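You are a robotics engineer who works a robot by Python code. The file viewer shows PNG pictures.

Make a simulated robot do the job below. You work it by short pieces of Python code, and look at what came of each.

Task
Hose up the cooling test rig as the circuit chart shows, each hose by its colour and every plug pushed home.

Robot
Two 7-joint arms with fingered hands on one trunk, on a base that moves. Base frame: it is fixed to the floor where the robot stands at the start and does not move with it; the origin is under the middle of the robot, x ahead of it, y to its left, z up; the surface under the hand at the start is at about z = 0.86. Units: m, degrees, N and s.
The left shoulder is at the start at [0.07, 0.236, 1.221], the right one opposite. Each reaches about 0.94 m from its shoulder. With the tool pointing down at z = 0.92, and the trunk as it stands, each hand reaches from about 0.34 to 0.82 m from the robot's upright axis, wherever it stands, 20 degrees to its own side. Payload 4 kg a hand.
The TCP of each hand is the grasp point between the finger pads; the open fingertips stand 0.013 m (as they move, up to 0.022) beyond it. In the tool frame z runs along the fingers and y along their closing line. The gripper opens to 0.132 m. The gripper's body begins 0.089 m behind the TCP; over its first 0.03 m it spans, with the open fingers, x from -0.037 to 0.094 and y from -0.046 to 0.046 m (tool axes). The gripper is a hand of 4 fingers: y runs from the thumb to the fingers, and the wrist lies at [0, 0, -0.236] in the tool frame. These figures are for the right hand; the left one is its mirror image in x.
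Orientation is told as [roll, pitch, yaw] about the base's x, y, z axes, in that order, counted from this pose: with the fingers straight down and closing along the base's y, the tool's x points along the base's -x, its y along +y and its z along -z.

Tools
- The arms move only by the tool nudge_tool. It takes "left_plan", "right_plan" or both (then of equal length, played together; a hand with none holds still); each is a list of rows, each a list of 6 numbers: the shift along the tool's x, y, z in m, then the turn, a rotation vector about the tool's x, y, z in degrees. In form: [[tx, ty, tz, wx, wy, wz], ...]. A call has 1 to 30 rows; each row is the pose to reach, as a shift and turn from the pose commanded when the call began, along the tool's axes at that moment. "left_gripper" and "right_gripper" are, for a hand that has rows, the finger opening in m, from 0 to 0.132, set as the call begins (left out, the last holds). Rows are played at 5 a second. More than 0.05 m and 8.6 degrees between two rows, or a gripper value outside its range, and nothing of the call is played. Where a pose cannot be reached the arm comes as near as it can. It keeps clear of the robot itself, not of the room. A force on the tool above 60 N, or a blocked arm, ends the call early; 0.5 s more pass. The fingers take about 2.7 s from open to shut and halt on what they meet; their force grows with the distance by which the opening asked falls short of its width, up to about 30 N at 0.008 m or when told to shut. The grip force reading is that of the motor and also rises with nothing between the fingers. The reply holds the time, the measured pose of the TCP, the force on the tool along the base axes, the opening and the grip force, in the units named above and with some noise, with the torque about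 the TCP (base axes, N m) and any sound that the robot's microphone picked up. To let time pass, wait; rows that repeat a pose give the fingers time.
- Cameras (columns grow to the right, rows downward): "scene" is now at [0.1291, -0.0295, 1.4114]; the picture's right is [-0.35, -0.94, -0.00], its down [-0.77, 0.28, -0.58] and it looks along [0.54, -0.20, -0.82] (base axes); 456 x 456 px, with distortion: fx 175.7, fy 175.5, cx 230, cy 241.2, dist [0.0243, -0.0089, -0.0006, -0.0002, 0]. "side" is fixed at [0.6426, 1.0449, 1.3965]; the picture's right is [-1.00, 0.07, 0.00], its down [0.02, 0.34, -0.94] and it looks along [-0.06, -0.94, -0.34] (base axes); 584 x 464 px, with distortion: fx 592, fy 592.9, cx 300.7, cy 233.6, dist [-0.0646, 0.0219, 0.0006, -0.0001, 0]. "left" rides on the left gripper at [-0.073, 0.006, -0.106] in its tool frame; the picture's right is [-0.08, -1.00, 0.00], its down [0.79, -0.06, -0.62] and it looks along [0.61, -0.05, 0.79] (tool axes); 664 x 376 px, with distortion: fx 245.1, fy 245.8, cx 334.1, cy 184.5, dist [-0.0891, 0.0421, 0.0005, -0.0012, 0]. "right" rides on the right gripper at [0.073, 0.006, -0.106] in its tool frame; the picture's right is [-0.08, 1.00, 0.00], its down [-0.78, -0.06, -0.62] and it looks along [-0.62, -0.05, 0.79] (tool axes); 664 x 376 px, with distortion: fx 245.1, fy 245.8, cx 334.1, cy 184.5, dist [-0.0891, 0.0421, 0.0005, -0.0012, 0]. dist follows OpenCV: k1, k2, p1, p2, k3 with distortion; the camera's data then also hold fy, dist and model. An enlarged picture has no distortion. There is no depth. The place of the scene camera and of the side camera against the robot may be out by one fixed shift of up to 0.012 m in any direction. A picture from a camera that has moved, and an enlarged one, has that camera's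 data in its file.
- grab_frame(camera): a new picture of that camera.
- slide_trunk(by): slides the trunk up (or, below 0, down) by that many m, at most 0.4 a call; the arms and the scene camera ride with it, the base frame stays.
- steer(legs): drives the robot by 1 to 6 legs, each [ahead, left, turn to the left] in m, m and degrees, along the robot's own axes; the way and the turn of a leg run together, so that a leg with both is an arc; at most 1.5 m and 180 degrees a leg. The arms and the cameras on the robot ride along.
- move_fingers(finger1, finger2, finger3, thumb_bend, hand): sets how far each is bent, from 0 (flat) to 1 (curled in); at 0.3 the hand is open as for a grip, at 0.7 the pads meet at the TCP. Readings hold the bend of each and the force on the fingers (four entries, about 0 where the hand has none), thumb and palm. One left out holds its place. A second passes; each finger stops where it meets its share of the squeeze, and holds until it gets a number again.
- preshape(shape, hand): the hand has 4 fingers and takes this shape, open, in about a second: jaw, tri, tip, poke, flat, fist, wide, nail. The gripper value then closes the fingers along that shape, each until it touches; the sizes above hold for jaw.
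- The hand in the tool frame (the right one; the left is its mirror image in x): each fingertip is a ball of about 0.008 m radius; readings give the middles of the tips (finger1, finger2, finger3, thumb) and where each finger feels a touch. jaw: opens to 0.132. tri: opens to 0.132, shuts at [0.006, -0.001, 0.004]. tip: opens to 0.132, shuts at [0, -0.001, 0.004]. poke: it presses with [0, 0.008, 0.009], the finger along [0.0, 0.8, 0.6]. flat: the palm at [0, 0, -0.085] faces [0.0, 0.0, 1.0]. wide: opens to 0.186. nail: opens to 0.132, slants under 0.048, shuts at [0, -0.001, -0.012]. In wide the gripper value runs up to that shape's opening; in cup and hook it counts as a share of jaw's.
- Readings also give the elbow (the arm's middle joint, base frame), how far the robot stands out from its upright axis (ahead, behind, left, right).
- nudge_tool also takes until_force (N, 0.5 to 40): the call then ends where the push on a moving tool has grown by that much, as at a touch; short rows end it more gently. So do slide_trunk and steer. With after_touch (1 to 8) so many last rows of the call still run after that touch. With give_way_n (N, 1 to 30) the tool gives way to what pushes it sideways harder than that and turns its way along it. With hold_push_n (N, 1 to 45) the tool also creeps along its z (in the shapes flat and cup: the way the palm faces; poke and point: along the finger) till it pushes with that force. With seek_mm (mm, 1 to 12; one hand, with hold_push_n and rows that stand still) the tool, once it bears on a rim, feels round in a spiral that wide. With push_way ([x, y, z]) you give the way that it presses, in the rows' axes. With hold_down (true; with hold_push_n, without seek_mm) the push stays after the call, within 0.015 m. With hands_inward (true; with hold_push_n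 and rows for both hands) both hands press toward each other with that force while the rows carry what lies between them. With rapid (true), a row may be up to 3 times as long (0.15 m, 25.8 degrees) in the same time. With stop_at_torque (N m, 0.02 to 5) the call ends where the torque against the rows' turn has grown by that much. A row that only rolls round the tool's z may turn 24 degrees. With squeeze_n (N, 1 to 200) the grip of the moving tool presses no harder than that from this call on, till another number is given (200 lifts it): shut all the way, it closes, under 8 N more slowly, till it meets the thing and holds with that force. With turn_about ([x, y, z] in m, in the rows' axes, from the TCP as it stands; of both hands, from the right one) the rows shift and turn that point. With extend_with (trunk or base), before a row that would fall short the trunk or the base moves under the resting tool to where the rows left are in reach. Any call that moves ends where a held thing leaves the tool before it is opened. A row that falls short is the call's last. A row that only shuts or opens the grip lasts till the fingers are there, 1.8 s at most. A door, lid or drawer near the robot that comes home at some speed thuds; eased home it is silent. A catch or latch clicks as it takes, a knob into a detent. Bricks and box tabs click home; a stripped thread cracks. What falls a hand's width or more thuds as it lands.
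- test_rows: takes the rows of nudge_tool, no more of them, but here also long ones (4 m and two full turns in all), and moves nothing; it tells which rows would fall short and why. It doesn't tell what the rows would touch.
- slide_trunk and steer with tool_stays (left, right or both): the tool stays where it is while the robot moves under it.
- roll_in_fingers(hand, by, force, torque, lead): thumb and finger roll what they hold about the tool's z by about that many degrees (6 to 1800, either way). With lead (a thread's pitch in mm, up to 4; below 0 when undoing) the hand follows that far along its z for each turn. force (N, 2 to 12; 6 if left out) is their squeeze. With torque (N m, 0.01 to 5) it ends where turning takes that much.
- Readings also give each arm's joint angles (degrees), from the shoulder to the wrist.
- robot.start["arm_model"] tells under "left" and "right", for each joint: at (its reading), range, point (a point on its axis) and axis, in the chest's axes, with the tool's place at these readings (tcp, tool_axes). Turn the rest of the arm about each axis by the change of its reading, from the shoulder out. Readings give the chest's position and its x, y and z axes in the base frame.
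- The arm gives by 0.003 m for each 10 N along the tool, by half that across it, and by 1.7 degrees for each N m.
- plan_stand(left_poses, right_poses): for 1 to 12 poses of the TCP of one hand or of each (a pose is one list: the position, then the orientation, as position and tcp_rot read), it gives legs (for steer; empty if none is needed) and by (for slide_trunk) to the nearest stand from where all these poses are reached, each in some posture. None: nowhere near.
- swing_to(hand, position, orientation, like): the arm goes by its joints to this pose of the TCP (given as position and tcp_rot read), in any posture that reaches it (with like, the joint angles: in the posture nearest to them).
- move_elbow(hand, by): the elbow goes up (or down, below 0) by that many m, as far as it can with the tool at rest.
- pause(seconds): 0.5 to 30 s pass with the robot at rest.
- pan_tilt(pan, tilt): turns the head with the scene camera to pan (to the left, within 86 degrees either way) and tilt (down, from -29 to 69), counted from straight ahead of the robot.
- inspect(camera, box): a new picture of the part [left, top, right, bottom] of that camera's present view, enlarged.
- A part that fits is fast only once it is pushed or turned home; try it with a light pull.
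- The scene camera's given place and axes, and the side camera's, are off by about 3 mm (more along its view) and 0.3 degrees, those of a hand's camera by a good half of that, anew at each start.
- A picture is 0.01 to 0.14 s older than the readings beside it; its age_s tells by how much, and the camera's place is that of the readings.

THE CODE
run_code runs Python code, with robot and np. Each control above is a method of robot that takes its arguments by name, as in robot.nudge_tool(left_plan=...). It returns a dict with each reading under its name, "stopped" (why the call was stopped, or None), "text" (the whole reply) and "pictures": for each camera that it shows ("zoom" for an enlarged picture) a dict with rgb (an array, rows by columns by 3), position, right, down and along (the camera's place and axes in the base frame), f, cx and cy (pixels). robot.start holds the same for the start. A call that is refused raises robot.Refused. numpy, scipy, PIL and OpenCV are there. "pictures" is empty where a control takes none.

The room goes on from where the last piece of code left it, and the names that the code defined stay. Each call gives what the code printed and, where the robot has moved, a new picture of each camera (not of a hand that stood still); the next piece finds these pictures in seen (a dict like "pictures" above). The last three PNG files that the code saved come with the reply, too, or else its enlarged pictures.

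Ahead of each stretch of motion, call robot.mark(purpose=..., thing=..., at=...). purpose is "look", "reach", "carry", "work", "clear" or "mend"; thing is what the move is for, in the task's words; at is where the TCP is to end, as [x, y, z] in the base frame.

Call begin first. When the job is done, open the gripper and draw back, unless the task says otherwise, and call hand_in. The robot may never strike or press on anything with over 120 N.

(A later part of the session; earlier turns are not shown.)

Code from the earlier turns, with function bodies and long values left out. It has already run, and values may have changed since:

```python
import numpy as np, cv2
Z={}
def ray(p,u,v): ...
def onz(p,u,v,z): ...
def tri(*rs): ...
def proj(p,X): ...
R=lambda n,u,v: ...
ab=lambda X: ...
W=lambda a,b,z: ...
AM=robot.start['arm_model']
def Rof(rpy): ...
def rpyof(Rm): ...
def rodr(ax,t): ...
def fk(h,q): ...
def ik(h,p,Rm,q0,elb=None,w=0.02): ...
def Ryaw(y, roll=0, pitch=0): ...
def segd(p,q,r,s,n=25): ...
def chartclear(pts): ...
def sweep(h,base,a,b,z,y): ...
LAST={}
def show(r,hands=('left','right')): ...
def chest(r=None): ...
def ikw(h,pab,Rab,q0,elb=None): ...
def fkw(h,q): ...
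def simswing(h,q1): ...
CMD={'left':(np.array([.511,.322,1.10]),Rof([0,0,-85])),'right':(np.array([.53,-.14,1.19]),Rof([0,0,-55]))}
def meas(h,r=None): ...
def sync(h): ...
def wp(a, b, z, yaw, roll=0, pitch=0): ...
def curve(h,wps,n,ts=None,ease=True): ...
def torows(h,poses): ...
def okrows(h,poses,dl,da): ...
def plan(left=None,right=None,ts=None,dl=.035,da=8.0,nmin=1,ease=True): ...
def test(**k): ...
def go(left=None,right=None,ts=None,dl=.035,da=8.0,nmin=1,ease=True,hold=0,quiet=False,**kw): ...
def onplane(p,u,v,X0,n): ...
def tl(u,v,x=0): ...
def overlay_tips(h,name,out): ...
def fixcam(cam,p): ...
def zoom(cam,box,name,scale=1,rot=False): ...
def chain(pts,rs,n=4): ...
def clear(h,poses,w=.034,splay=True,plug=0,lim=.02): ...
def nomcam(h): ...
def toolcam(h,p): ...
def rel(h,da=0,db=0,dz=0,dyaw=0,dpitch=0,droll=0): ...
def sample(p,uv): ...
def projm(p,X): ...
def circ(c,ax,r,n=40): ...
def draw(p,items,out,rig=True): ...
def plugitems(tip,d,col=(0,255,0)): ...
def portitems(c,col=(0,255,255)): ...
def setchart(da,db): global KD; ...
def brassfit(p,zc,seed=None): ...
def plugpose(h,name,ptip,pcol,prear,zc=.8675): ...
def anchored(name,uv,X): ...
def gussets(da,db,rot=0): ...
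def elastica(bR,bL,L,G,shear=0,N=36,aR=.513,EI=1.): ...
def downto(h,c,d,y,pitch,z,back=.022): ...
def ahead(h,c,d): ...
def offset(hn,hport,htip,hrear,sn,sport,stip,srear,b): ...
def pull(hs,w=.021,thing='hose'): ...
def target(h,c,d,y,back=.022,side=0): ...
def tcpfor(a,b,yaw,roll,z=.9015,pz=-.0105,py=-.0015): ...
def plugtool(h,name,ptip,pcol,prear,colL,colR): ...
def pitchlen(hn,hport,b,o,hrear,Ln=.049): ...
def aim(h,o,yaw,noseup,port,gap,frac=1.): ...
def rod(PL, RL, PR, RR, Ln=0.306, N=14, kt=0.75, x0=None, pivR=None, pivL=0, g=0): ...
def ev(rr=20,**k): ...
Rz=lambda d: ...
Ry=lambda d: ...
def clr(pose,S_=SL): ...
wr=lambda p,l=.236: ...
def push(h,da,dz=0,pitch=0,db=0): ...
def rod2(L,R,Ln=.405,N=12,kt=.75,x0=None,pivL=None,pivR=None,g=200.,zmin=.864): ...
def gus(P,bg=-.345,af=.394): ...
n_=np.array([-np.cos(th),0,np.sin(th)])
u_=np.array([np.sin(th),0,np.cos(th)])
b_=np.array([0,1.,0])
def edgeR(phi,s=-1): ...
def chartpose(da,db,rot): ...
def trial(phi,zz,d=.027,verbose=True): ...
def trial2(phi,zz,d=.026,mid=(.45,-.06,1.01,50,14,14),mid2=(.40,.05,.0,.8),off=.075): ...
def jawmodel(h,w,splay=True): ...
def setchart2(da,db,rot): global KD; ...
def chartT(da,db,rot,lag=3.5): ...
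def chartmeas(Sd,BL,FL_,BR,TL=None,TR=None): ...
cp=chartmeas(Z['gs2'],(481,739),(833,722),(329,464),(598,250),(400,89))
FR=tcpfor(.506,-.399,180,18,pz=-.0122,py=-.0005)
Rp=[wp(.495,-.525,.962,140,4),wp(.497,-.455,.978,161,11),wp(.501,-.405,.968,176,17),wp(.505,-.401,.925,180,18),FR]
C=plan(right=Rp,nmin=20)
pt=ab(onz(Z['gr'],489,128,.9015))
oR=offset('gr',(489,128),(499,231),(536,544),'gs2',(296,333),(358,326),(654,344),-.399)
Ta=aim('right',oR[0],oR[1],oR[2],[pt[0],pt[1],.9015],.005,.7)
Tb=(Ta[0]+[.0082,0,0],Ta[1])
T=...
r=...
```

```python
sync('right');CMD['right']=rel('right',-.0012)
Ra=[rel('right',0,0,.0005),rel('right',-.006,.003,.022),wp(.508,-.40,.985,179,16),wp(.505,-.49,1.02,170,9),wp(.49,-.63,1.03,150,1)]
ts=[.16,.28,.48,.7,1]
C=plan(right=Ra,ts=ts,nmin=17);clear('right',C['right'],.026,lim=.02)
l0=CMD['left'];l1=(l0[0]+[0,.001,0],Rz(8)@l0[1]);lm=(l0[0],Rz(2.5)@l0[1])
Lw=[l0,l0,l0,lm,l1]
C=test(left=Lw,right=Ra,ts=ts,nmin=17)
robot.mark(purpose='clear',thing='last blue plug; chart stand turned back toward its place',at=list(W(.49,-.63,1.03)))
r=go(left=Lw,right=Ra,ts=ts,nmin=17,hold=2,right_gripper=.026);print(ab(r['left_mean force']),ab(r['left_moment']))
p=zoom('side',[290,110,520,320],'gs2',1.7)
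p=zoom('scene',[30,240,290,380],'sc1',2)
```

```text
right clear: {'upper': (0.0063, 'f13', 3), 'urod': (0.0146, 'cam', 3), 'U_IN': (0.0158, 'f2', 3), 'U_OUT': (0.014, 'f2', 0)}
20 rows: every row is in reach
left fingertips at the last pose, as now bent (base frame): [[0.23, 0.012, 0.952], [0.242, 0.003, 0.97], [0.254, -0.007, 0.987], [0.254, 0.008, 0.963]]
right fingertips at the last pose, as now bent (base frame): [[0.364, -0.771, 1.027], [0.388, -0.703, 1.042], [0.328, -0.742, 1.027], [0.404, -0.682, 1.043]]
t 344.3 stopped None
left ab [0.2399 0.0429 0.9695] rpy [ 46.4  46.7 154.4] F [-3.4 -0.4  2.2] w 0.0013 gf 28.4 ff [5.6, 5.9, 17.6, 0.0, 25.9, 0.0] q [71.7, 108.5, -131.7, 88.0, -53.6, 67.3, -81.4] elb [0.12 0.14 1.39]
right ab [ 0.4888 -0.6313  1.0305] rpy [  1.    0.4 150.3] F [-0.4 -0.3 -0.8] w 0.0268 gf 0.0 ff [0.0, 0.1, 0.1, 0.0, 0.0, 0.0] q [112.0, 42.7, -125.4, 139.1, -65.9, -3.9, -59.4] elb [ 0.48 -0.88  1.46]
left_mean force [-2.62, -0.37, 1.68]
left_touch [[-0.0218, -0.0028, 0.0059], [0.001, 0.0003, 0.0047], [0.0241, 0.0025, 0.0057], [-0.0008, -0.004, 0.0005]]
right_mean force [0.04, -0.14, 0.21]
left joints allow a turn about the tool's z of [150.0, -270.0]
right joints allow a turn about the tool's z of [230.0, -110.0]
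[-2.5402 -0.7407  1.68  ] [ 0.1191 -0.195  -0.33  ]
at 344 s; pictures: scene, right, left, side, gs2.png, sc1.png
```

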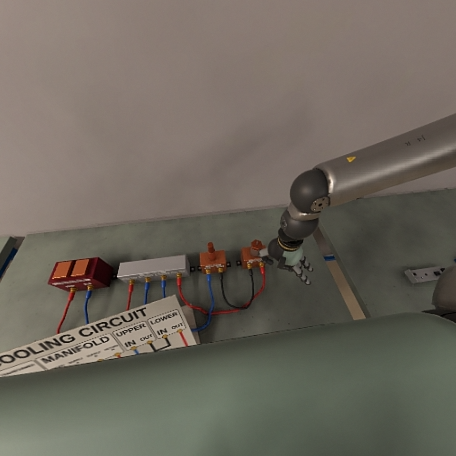

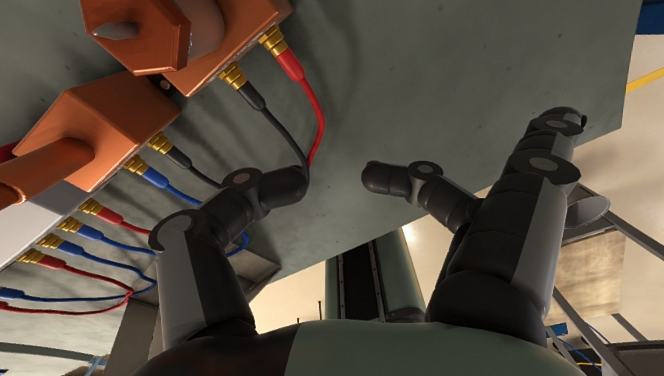

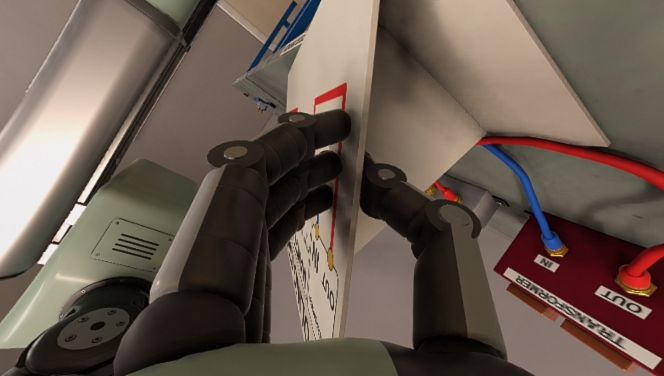

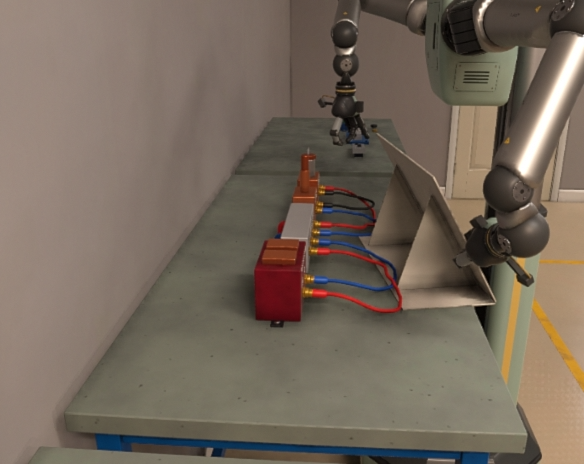

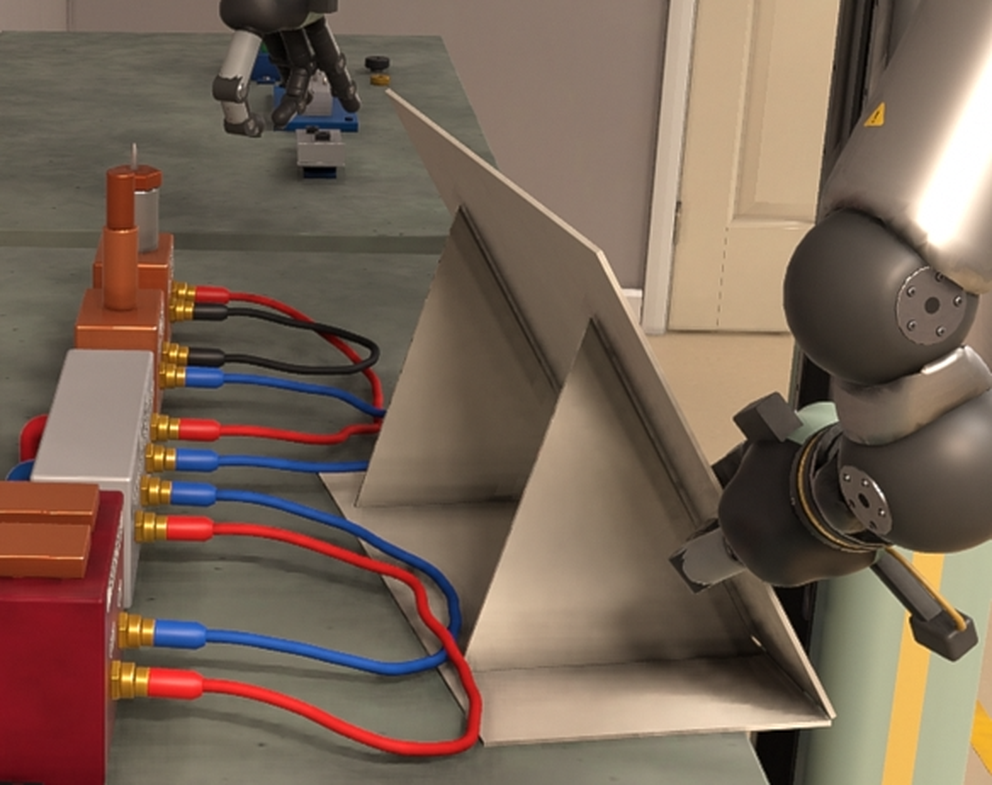

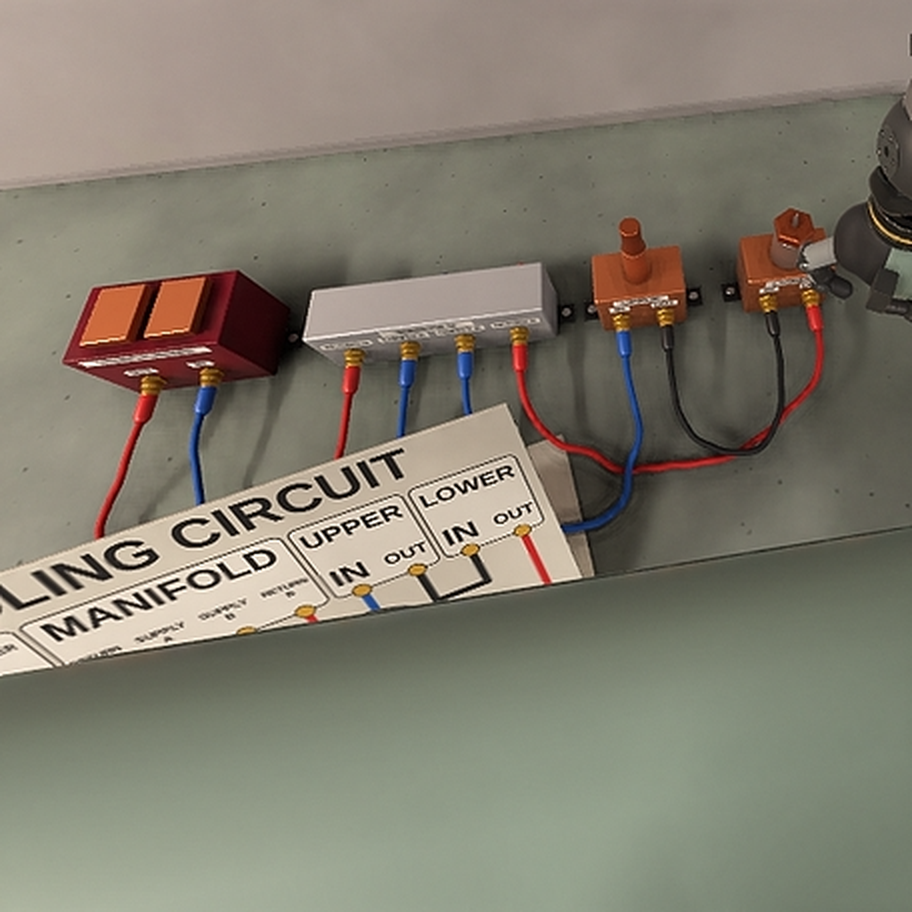

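```python
cp=chartmeas(Z['gs2'],(483,743),(833,722),(320,475),(599,250),(387,91))
X,e=tri(ray(Z['gs2'],387,91),ray(Z['sc1'],505,404));print('TR',ab(X),e)
TRp=ab(X)
p=zoom('right',[60,180,320,376],'gr',1.6)
p=zoom('scene',[150,285,240,350],'sc2',1.6)
setchart2(*cp)
def edgeRR(phi,rot,s=1):
    z=-(-np.cos(np.radians(phi))*b_+np.sin(np.radians(phi))*u_);y=s*n_;return Rz(rot)@np.c_[np.cross(y,z),y,z]
def edgeP(zz,d,pose):
    da,db,rot=pose;return np.array([.359+da,-.141+db,0])+Rz(rot)@[.054-(1.128-zz)*.577,-.208+d,zz]
for phi in(0,20,40,60):
  for zz in(.95,1.0,1.05):
    Rr_=edgeRR(phi,cp[2]);P=edgeP(zz,.02,cp);e=rpyof(Rr_)
    out=[]
    for qs in(LAST['right_joint angles'],[70,90,-120,120,-60,40,-60]):
        q,ep,er,pts=ikw('right',P,Rr_,qs);lo,hi=np.array(AM['right']['range']).T;out.append((round(ep*1000+er,1),round(np.minimum(q-lo,hi-q).min()),q.round(0),pts[3].round(2)))
    print(phi,zz,P.round(3),e.round(0),sorted(out,key=lambda o:(o[0],-o[1]))[0])
```

```text
plate [array([0.367, 0.094, 0.868]), array([0.18 , 0.056, 0.868]), array([ 0.445, -0.3  ,  0.868])] rot 11.8 shift [-0.0443  0.0259] dist 0.0513
top [array([0.3258, 0.0816, 1.129 ]), array([ 0.4089, -0.3292,  1.129 ])]
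TR [ 0.4075 -0.32    1.1301] [0.001955661045685082, 0.001955661045685007]
0 0.95 [ 0.306 -0.309  0.95 ] [ 90. -60.  12.] (np.float64(0.0), 37, array([  32.,   38., -108.,  107.,    3.,   26.,  -38.]), array([ 0.36, -0.85,  1.13]))
0 1.0 [ 0.334 -0.303  1.   ] [ 90. -60.  12.] (np.float64(0.0), 30, array([  39.,   39., -108.,  114.,    4.,   22.,  -32.]), array([ 0.39, -0.86,  1.15]))
0 1.05 [ 0.362 -0.297  1.05 ] [ 90. -60.  12.] (np.float64(0.0), 24, array([  46.,   40., -107.,  120.,    4.,   19.,  -25.]), array([ 0.41, -0.86,  1.18]))
20 0.95 [ 0.306 -0.309  0.95 ] [ 59. -54.  48.] (np.float64(0.0), 28, array([  48.,   36., -112.,  116.,  -10.,   10.,  -28.]), array([ 0.43, -0.84,  1.17]))
20 1.0 [ 0.334 -0.303  1.   ] [ 59. -54.  48.] (np.float64(0.0), 23, array([  55.,   36., -110.,  121.,  -11.,    9.,  -21.]), array([ 0.45, -0.84,  1.2 ]))
20 1.05 [ 0.362 -0.297  1.05 ] [ 59. -54.  48.] (np.float64(0.0), 20, array([  62.,   37., -107.,  124.,  -13.,    9.,  -12.]), array([ 0.47, -0.85,  1.23]))
40 0.95 [ 0.306 -0.309  0.95 ] [ 42. -42.  71.] (np.float64(0.0), 26, array([  52.,   28., -101.,  118.,  -37.,   -1.,  -16.]), array([ 0.46, -0.8 ,  1.18]))
40 1.0 [ 0.334 -0.303  1.   ] [ 42. -42.  71.] (np.float64(0.0), 22, array([  68.,   27., -108.,  122.,  -30.,    3.,   -5.]), array([ 0.51, -0.79,  1.25]))
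40 1.05 [ 0.362 -0.297  1.05 ] [ 42. -42.  71.] (np.float64(0.0), 21, array([  74.,   27., -103.,  123.,  -33.,    8.,    2.]), array([ 0.52, -0.79,  1.29]))
60 0.95 [ 0.306 -0.309  0.95 ] [ 34. -26.  86.] (np.float64(0.0), 29, array([  70.,   12., -108.,  115.,  -47.,    2.,    3.]), array([ 0.53, -0.7 ,  1.25]))
60 1.0 [ 0.334 -0.303  1.   ] [ 34. -26.  86.] (np.float64(0.0), 28, array([ 70.,  13., -97., 116., -56.,   6.,   6.]), array([ 0.54, -0.71,  1.26]))
60 1.05 [ 0.362 -0.297  1.05 ] [ 34. -26.  86.] (np.float64(0.0), 27, array([  83.,   12., -100.,  117.,  -50.,   15.,   12.]), array([ 0.56, -0.7 ,  1.33]))
at 344 s; pictures: gr.png, sc2.png
```

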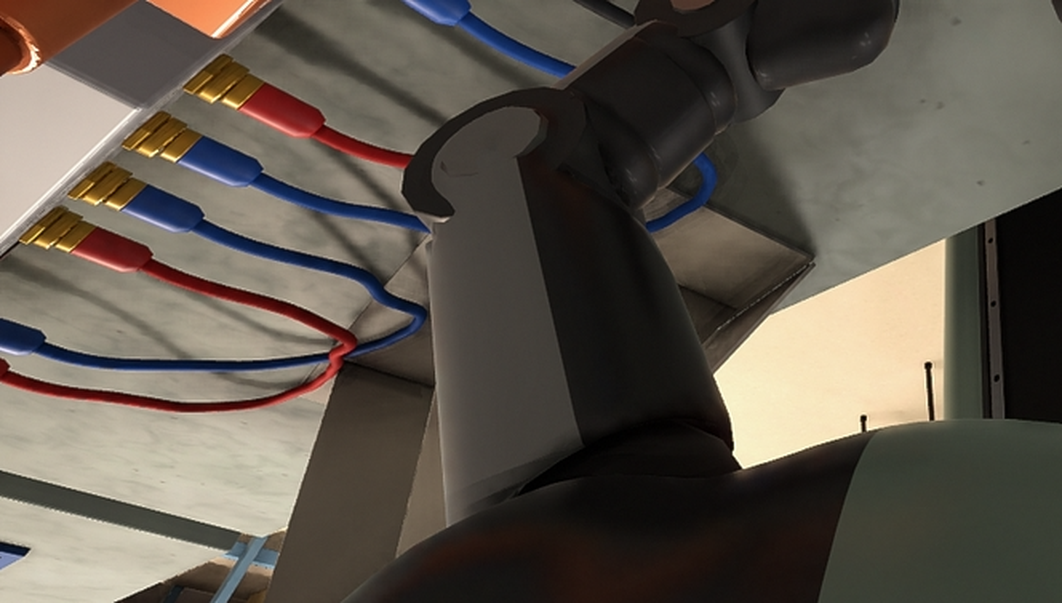

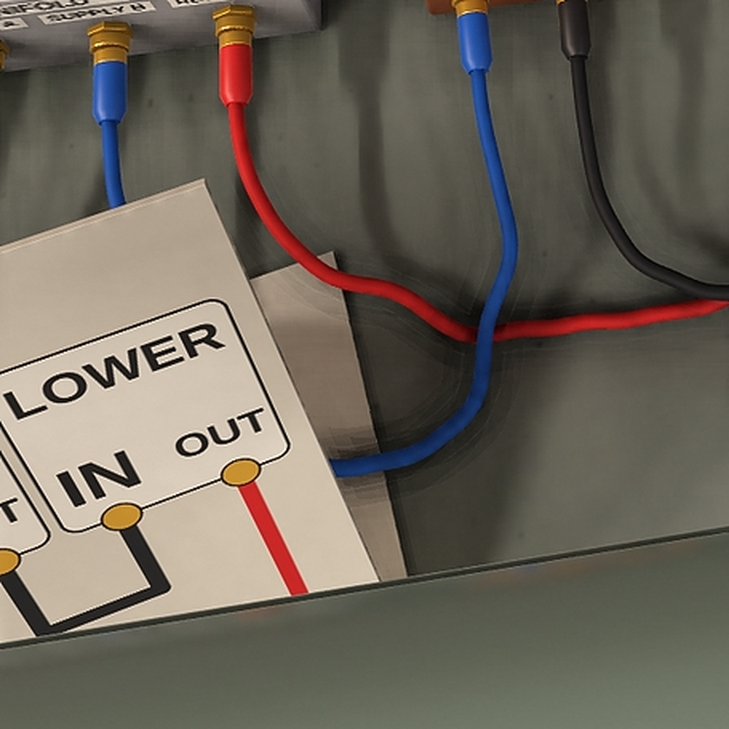

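```python
cp=(-.044,.010,11.3);setchart2(*cp)
print('TR model',np.array([.359+cp[0],-.141+cp[1],0])+Rz(cp[2])@[.054,-.208,1.13],TRp)
print('scene plate BR',ab(onz(Z['sc2'],333,254,.864)))
Rr_=edgeRR(42,cp[2]);Pr=edgeP(1.0,.022,cp);e=rpyof(Rr_);print(Pr,e)
out=Rz(cp[2])@[0,-1,0]
Rp=[wp(.44,-.52,1.035,118,18,-17),(Pr+out*.10+[.01,0,.02],Rof([e[0]*.88,e[1]*.88,e[2]+9])),(Pr+out*.05+[0,0,.004],Rr_)]
C=plan(right=Rp,nmin=14);clear('right',C['right'],.03,lim=.04)
S=CMD['right'];CMD['right']=Rp[-1];clear('right',[(Pr,Rr_)],.03,lim=.03);CMD['right']=S
cf=(-.030,.013,16.5);Prf=edgeP(1.0,.022,cf);print(Prf-Pr)
r=robot.test_rows(right_plan=torows('right',C['right']+[(Pr,Rr_),(Prf,Rz(5.2)@Rr_)]));print(r['text'][:200])
```

```text
TR model [ 0.4087 -0.3244  1.13  ] [ 0.4075 -0.32    1.1301]
scene plate BR [ 0.4447 -0.3114  0.864 ]
[ 0.332  -0.3173  1.    ] [ 40.7888 -40.0595  72.2563]
right clear: {'chart': (0.0339, 'thumb', 13)}
right clear: {'chart': (0.0149, 'thumb', 0)}
[0.0308 0.0053 0.    ]
every row is in reach
right fingertips at the last pose, as now bent (base frame): [[0.226, -0.399, 1.041], [0.3, -0.372, 1.016], [0.238, -0.365, 1.069], [0.339, -0.368, 0.995]]
at 344 s; pictures: scene, side
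```

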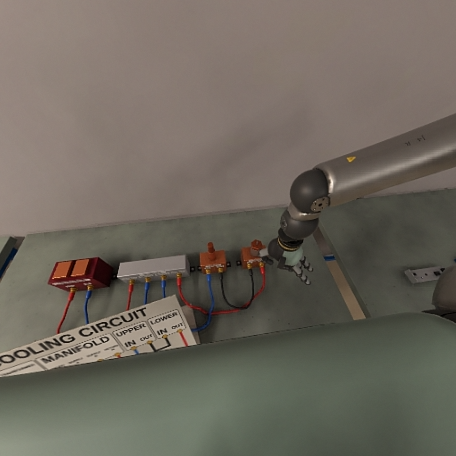

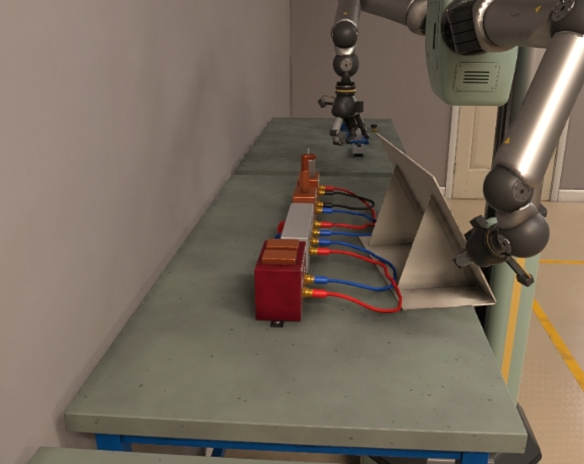

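```python
robot.mark(purpose='mend',thing='circuit chart stand (put it back in its place)',at=list(W(*Pr)))
r=go(right=Rp,nmin=14,right_gripper=.032)
p=zoom('right',[230,40,430,300],'gr',1.3)
```

```text
t 347.6 stopped None
right ab [ 0.3408 -0.3679  1.0019] rpy [ 40.3 -39.9  72.8] F [-0.3  0.3  0.2] w 0.0302 gf 0.0 ff [0.0, 0.0, 0.1, 0.1, 0.1, 0.0] q [72.4, 35.9, -111.8, 127.4, -30.9, 6.4, -7.9] elb [ 0.5  -0.85  1.28]
left_touch [[-0.0223, -0.0033, 0.0058], [0.0005, 0.0002, 0.0042], [0.0245, 0.0028, 0.006], [-0.0011, -0.0044, 0.0011]]
right joints allow a turn about the tool's z of [180.0, -170.0]
at 348 s; pictures: scene, right, side, gr.png
```

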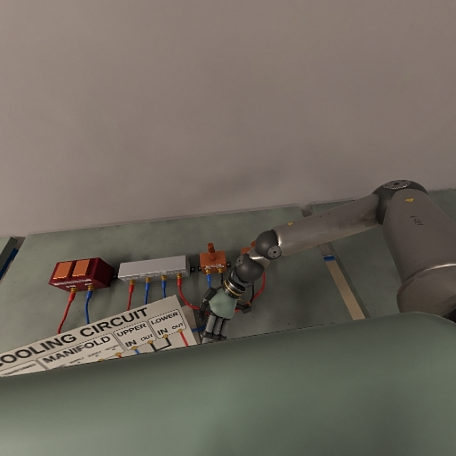

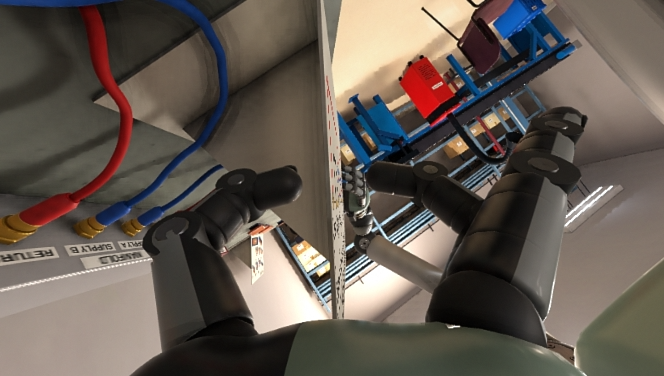

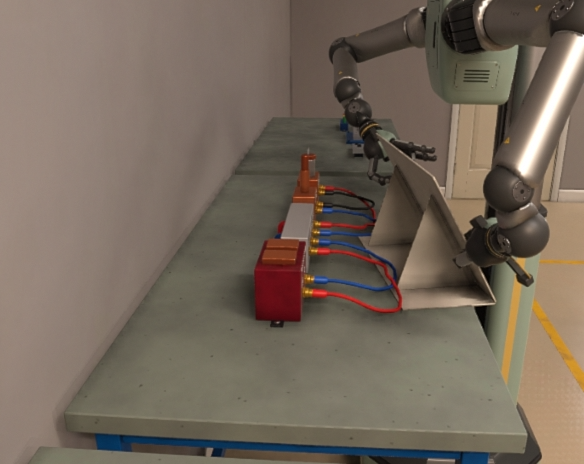

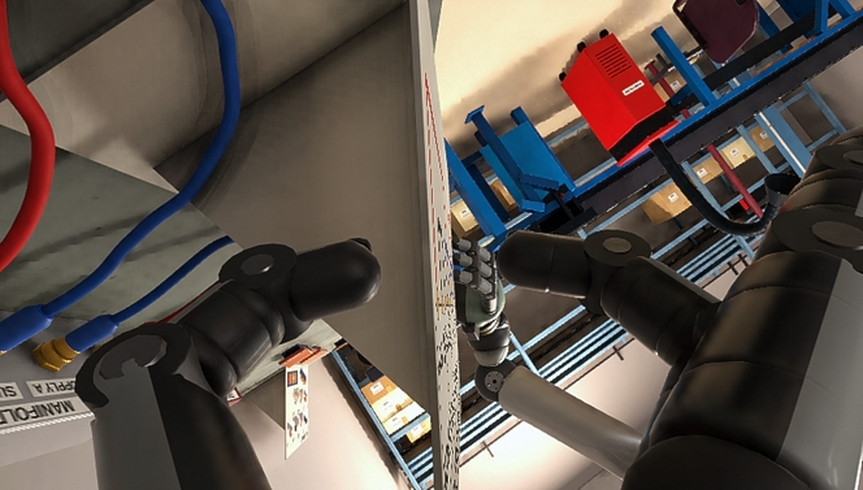

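```python
sync('right')
Pr2=edgeP(1.0,.025,cp);dP=edgeP(1.0,.025,cf)-Pr2
r=go(right=[(Pr2,Rr_)],nmin=5,quiet=True);print(r['stopped'],meas('right')[0],r['right_finger forces'])
relg=np.array([-.037,.183,0]);dL=np.array([cf[0]-cp[0],cf[1]-cp[1],0])+(Rz(cf[2])-Rz(cp[2]))@relg;print(dL,dP)
l0=CMD['left'];l1=(l0[0]+dL+[-.0012,0,.001],Rz(-9.5)@l0[1])
r=go(right=[CMD['right']],nmin=4,right_gripper=0,squeeze_n=12,quiet=True);print(r['right_finger forces'],r['right_grip_width'])
if r['right_finger forces'][4]>4:
    r=go(left=[l1],right=[(Pr2+dP,Rz(cf[2]-cp[2])@Rr_)],nmin=8,hold=4)
    print('L',ab(r['left_mean force']),ab(r['left_moment']),'R',ab(r['right_mean force']),ab(r['right_moment']))
p=zoom('side',[290,110,520,320],'gs2',1.7)
p=zoom('scene',[30,240,290,380],'sc1',2)
```

```text
left_touch [[-0.0223, -0.0031, 0.0058], [0.0009, -0.0007, 0.0056], [0.0238, 0.0028, 0.0065], [-0.0011, -0.0046, 0.0007]]
right joints allow a turn about the tool's z of [180.0, -180.0]
None [ 0.3328 -0.3142  1.0013] [0.0, 0.0, 0.0, 0.1, 0.0, 0.0]
[-0.0013 -0.0042  0.    ] [0.0305 0.0052 0.    ]
left_mean force [-2.08, -0.26, 1.64]
left_touch [[-0.0219, -0.0037, 0.0067], [0.0016, 0.0, 0.0055], [0.0247, 0.002, 0.006], [-0.0006, -0.0048, 0.0002]]
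right_mean force [-0.02, 0.28, -0.19]
right_touch [None, [-0.0006, -0.0012, -0.0083], None, [0.0, -0.0043, -0.013]]
right joints allow a turn about the tool's z of [180.0, -180.0]
[0.1, 9.9, 0.0, 0.1, 10.6, 0.0] 0.0001
t 354.0 stopped None
left ab [0.2394 0.0384 0.9702] rpy [ 46.8  46.6 145.6] F [ 0.8 -2.8  0.7] w 0.0008 gf 28.2 ff [5.5, 3.5, 14.1, 0.0, 23.0, 0.0] q [64.2, 102.6, -125.5, 86.9, -59.5, 66.6, -89.8] elb [0.16 0.15 1.39]
right ab [ 0.3623 -0.31    1.0015] rpy [ 41.  -40.1  77.2] F [-2.5  1.6  2.3] w 0.0001 gf 11.8 ff [0.0, 12.0, 0.0, 0.0, 9.1, 0.0] q [73.4, 23.7, -109.0, 116.7, -32.6, 12.5, -5.5] elb [ 0.53 -0.78  1.28]
left_mean force [-0.42, -2.63, 0.25]
left_touch [[-0.0233, -0.0012, 0.0061], [0.0004, -0.0017, 0.0054], [0.0227, -0.001, 0.0027], [-0.0001, -0.0034, 0.0023]]
right_mean force [-2.03, 1.81, 2.23]
right_touch [None, [-0.0007, -0.0012, -0.007], None, [0.0004, -0.0032, -0.0128]]
left joints allow a turn about the tool's z of [150.0, -270.0]
right joints allow a turn about the tool's z of [190.0, -180.0]
L [-0.0397 -2.663   0.25  ] [-0.045  -0.1783 -0.05  ] R [-2.2679  1.5012  2.23  ] [0.0353 0.0354 0.    ]
at 354 s; pictures: scene, right, left, side, gs2.png, sc1.png
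```

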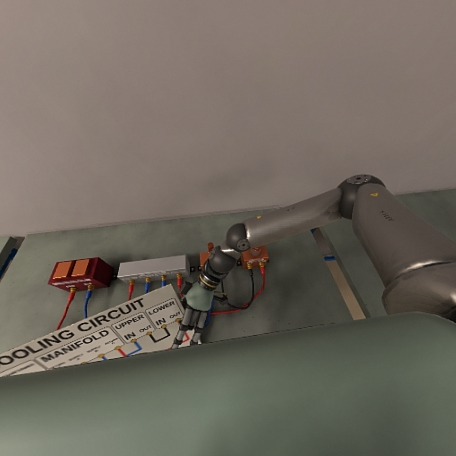

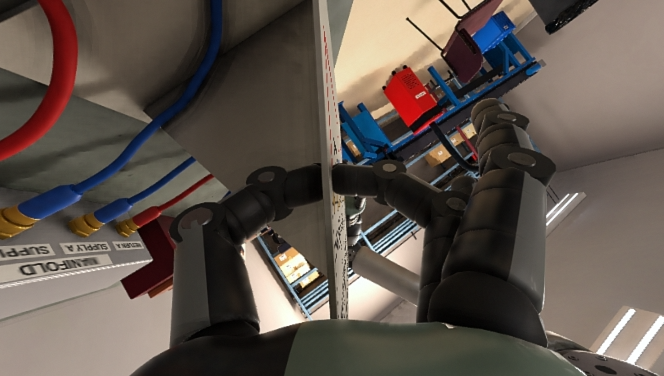

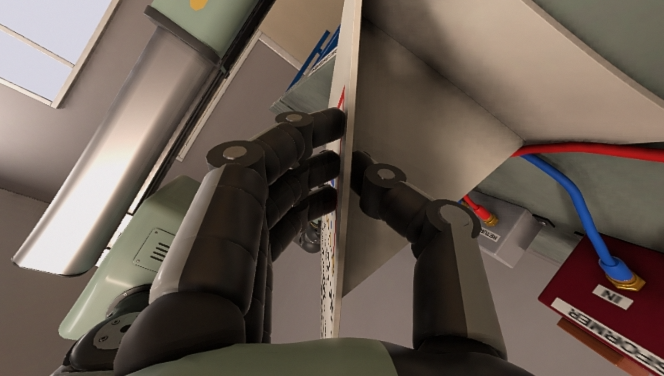

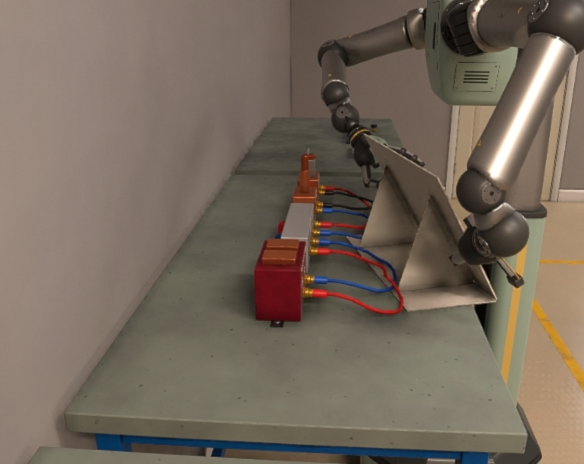

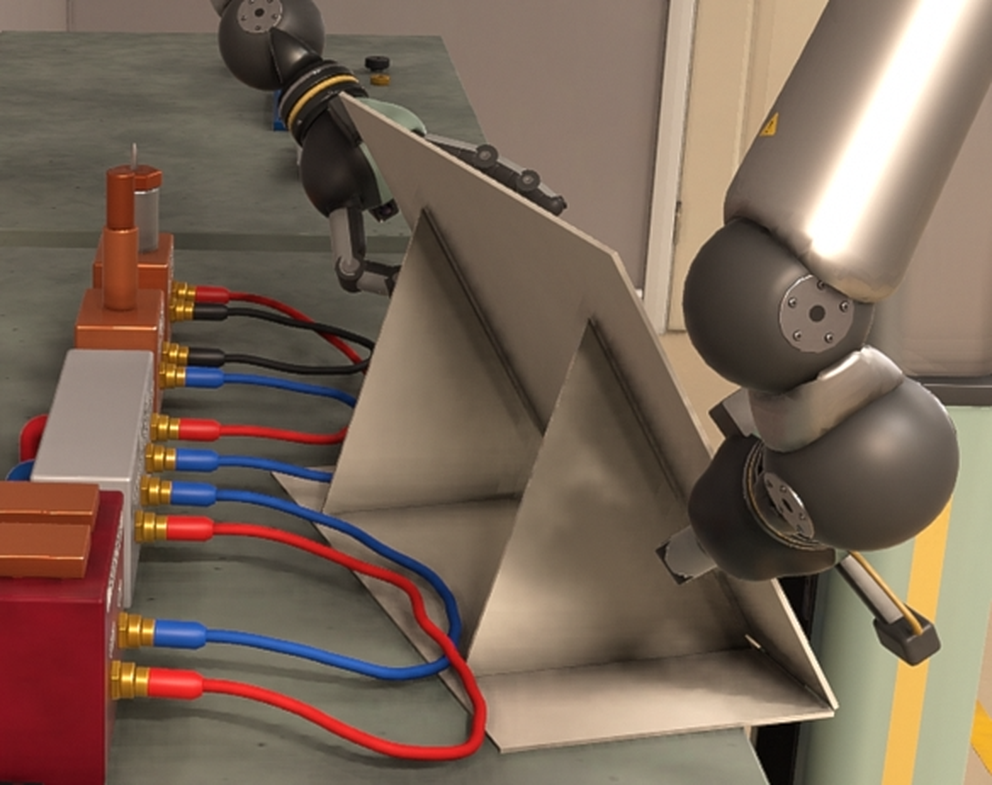

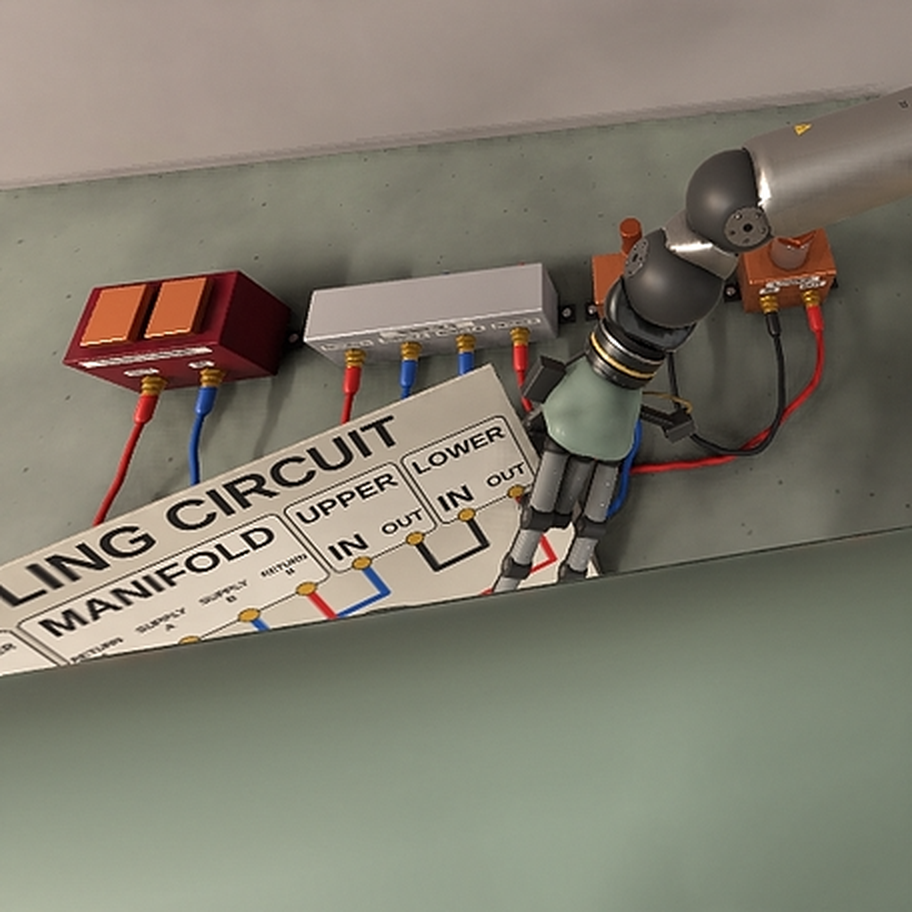

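```python
def cm2(Sd,TL,TRs,Sc,TRc):
    tl=ab(onz(Sd,*TL,1.129));X,e=tri(ray(Sd,*TRs),ray(Sc,*TRc));tr=ab(X)
    rot=np.degrees(np.arctan2(tr[0]-tl[0],tl[1]-tr[1]))-.2;m=(tl+tr)/2-np.array([.3606,-.2163,0])+[-.051,-.077,0]
    c=m-(Rz(rot)-np.eye(3))@[.054,0,0]
    print('TL',tl,'TR',tr,'rot %.1f'%rot)
    for n,da in(('top',.054),('plate centre',0),('board centre',-.021),('foot',-.097)):
        v=(c+(Rz(rot)-np.eye(3))@[da,0,0])[:2];print('  ',n,v.round(4),'%.1f cm'%(100*np.linalg.norm(v)))
    return c[0],c[1],rot
cp=cm2(Z['gs2'],(614,252),(339,94),Z['sc1'],(493,364));chartmeas(Z['gs2'],(502,750),(834,714),(272,473))
robot.mark(purpose='clear',thing='circuit chart stand',at=list(W(*meas('left')[0])))
r=go(left=[CMD['left']],right=[CMD['right']],nmin=8,left_gripper=.04,right_gripper=.034)
p=zoom('side',[290,110,520,320],'gs2',1.7)
p=zoom('scene',[30,240,290,380],'sc1',2)
```

```text
TL [0.3192 0.0849 1.129 ] TR [ 0.4388 -0.3094  1.1294] rot 16.7
   top [-0.0326  0.0271] 4.2 cm
   plate centre [-0.0303  0.0116] 3.2 cm
   board centre [-0.0295  0.0055] 3.0 cm
   foot [-0.0263 -0.0163] 3.1 cm
plate [array([0.358, 0.101, 0.868]), array([0.177, 0.046, 0.868]), array([ 0.478, -0.302,  0.868])] rot 17.3 shift [-0.0291  0.0204] dist 0.0355
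t 357.8 stopped None
left ab [0.2396 0.0382 0.9706] rpy [ 47.   46.4 146. ] F [ 0.6 -0.3 -0.2] w 0.0408 gf 0.0 ff [0.1, 0.0, 0.0, 0.0, 0.0, 0.0] q [64.3, 102.8, -125.3, 87.2, -59.7, 66.3, -89.4] elb [0.15 0.15 1.39]
right ab [ 0.3629 -0.3096  1.001 ] rpy [ 40.9 -40.   77.1] F [ 0.5 -0.1 -0.3] w 0.0341 gf 0.0 ff [0.0, 0.0, 0.1, 0.1, 0.0, 0.0] q [73.4, 23.8, -109.0, 116.8, -32.6, 12.4, -5.5] elb [ 0.53 -0.78  1.28]
left_mean force [-0.13, -0.42, -0.02]
right_mean force [-0.32, 0.05, 0.27]
left joints allow a turn about the tool's z of [150.0, -270.0]
right joints allow a turn about the tool's z of [190.0, -180.0]
at 358 s; pictures: scene, right, left, side, gs2.png, sc1.png
```

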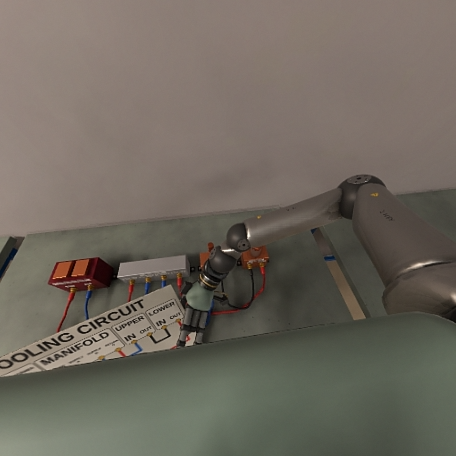

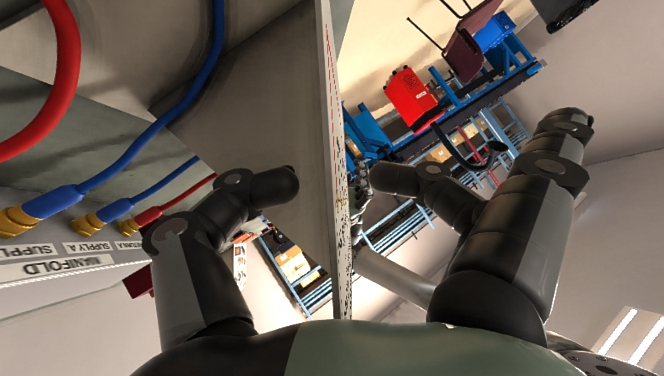

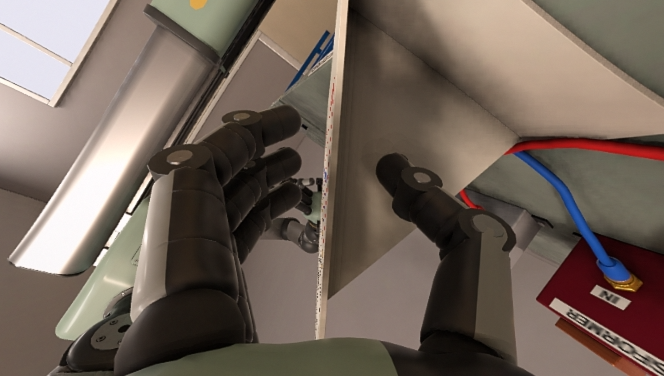

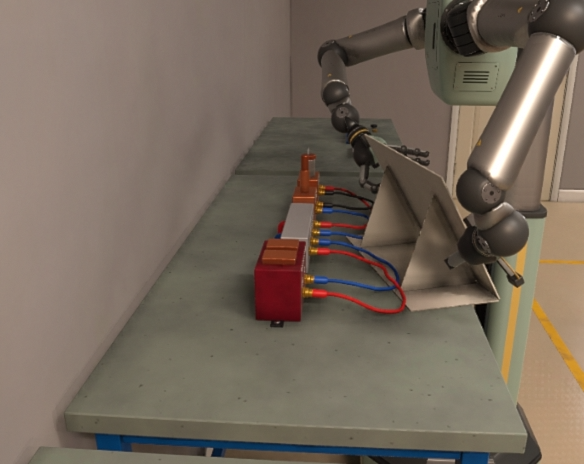

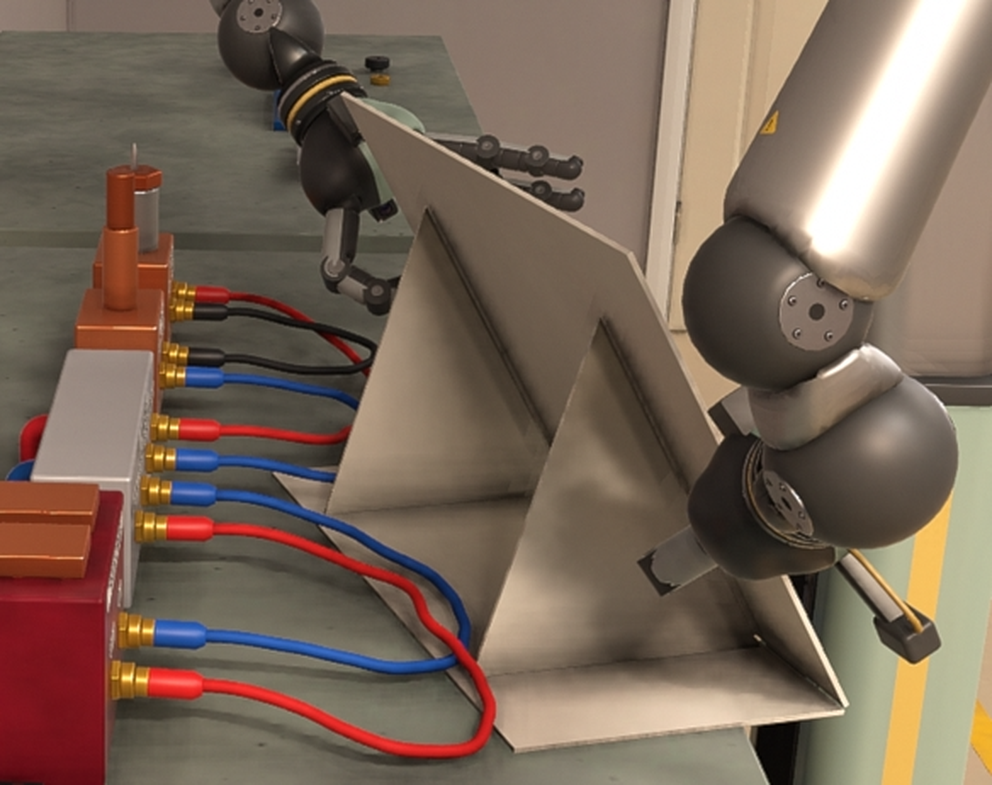

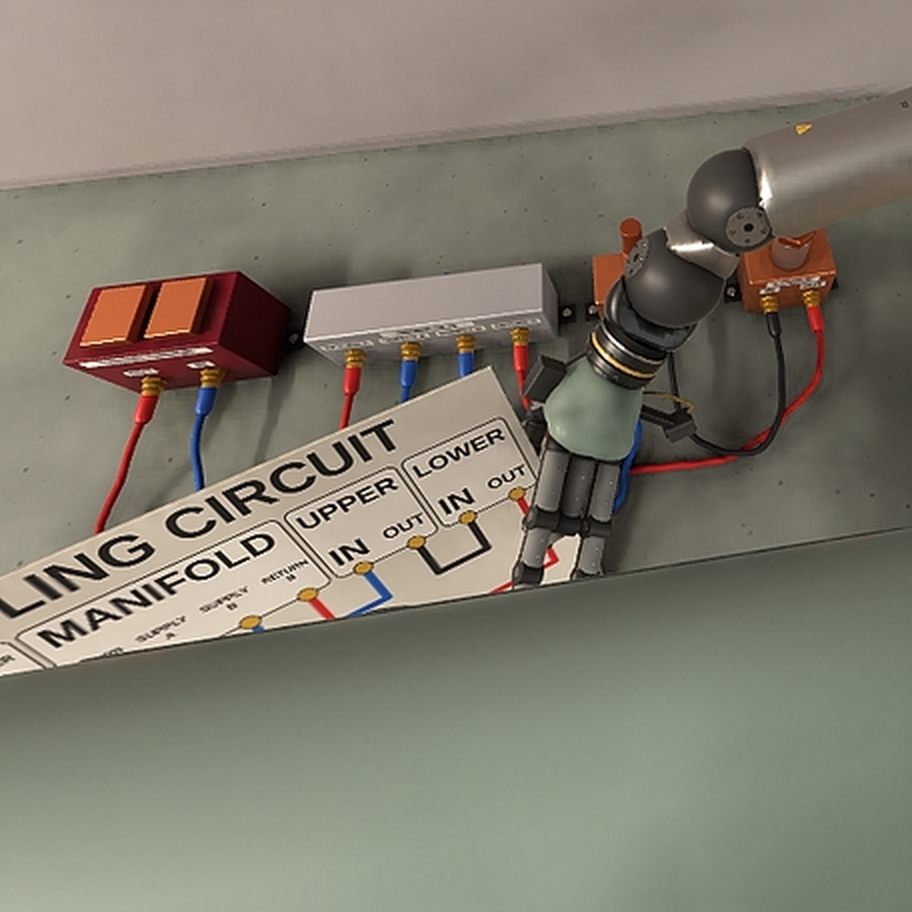

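```python
cp=cm2(Z['gs2'],(629,252),(343,93),Z['sc1'],(493,367))
A0=zoom('side',[385,270,505,320],'e0',1.4)['rgb'].astype(float)
r=robot.pause(seconds=10);show(r)
A1=zoom('side',[385,270,505,320],'e1',1.4)['rgb'].astype(float)
p=zoom('side',[290,110,520,320],'gs2',1.7)
```

```text
TL [0.312  0.0844 1.129 ] TR [ 0.4365 -0.3096  1.1302] rot 17.3
   top [-0.0374  0.0267] 4.6 cm
   plate centre [-0.0349  0.0106] 3.7 cm
   board centre [-0.034   0.0044] 3.4 cm
   foot [-0.0305 -0.0183] 3.6 cm
t 367.8 stopped None
left ab [0.2397 0.0384 0.9705] rpy [ 47.   46.4 146. ] F [ 0.9  0.6 -0.3] w 0.0408 gf 0.0 ff [0.0, 0.0, 0.0, 0.0, 0.1, 0.0] q [64.3, 102.8, -125.3, 87.2, -59.7, 66.3, -89.4] elb [0.15 0.15 1.39]
right ab [ 0.3629 -0.3096  1.001 ] rpy [ 40.9 -40.   77.1] F [-0.6  0.3 -0.7] w 0.0341 gf 0.0 ff [0.1, 0.0, 0.1, 0.1, 0.0, 0.1] q [73.4, 23.8, -109.0, 116.8, -32.6, 12.4, -5.5] elb [ 0.53 -0.78  1.28]
at 368 s; pictures: scene, side, e0.png, e1.png, gs2.png
```

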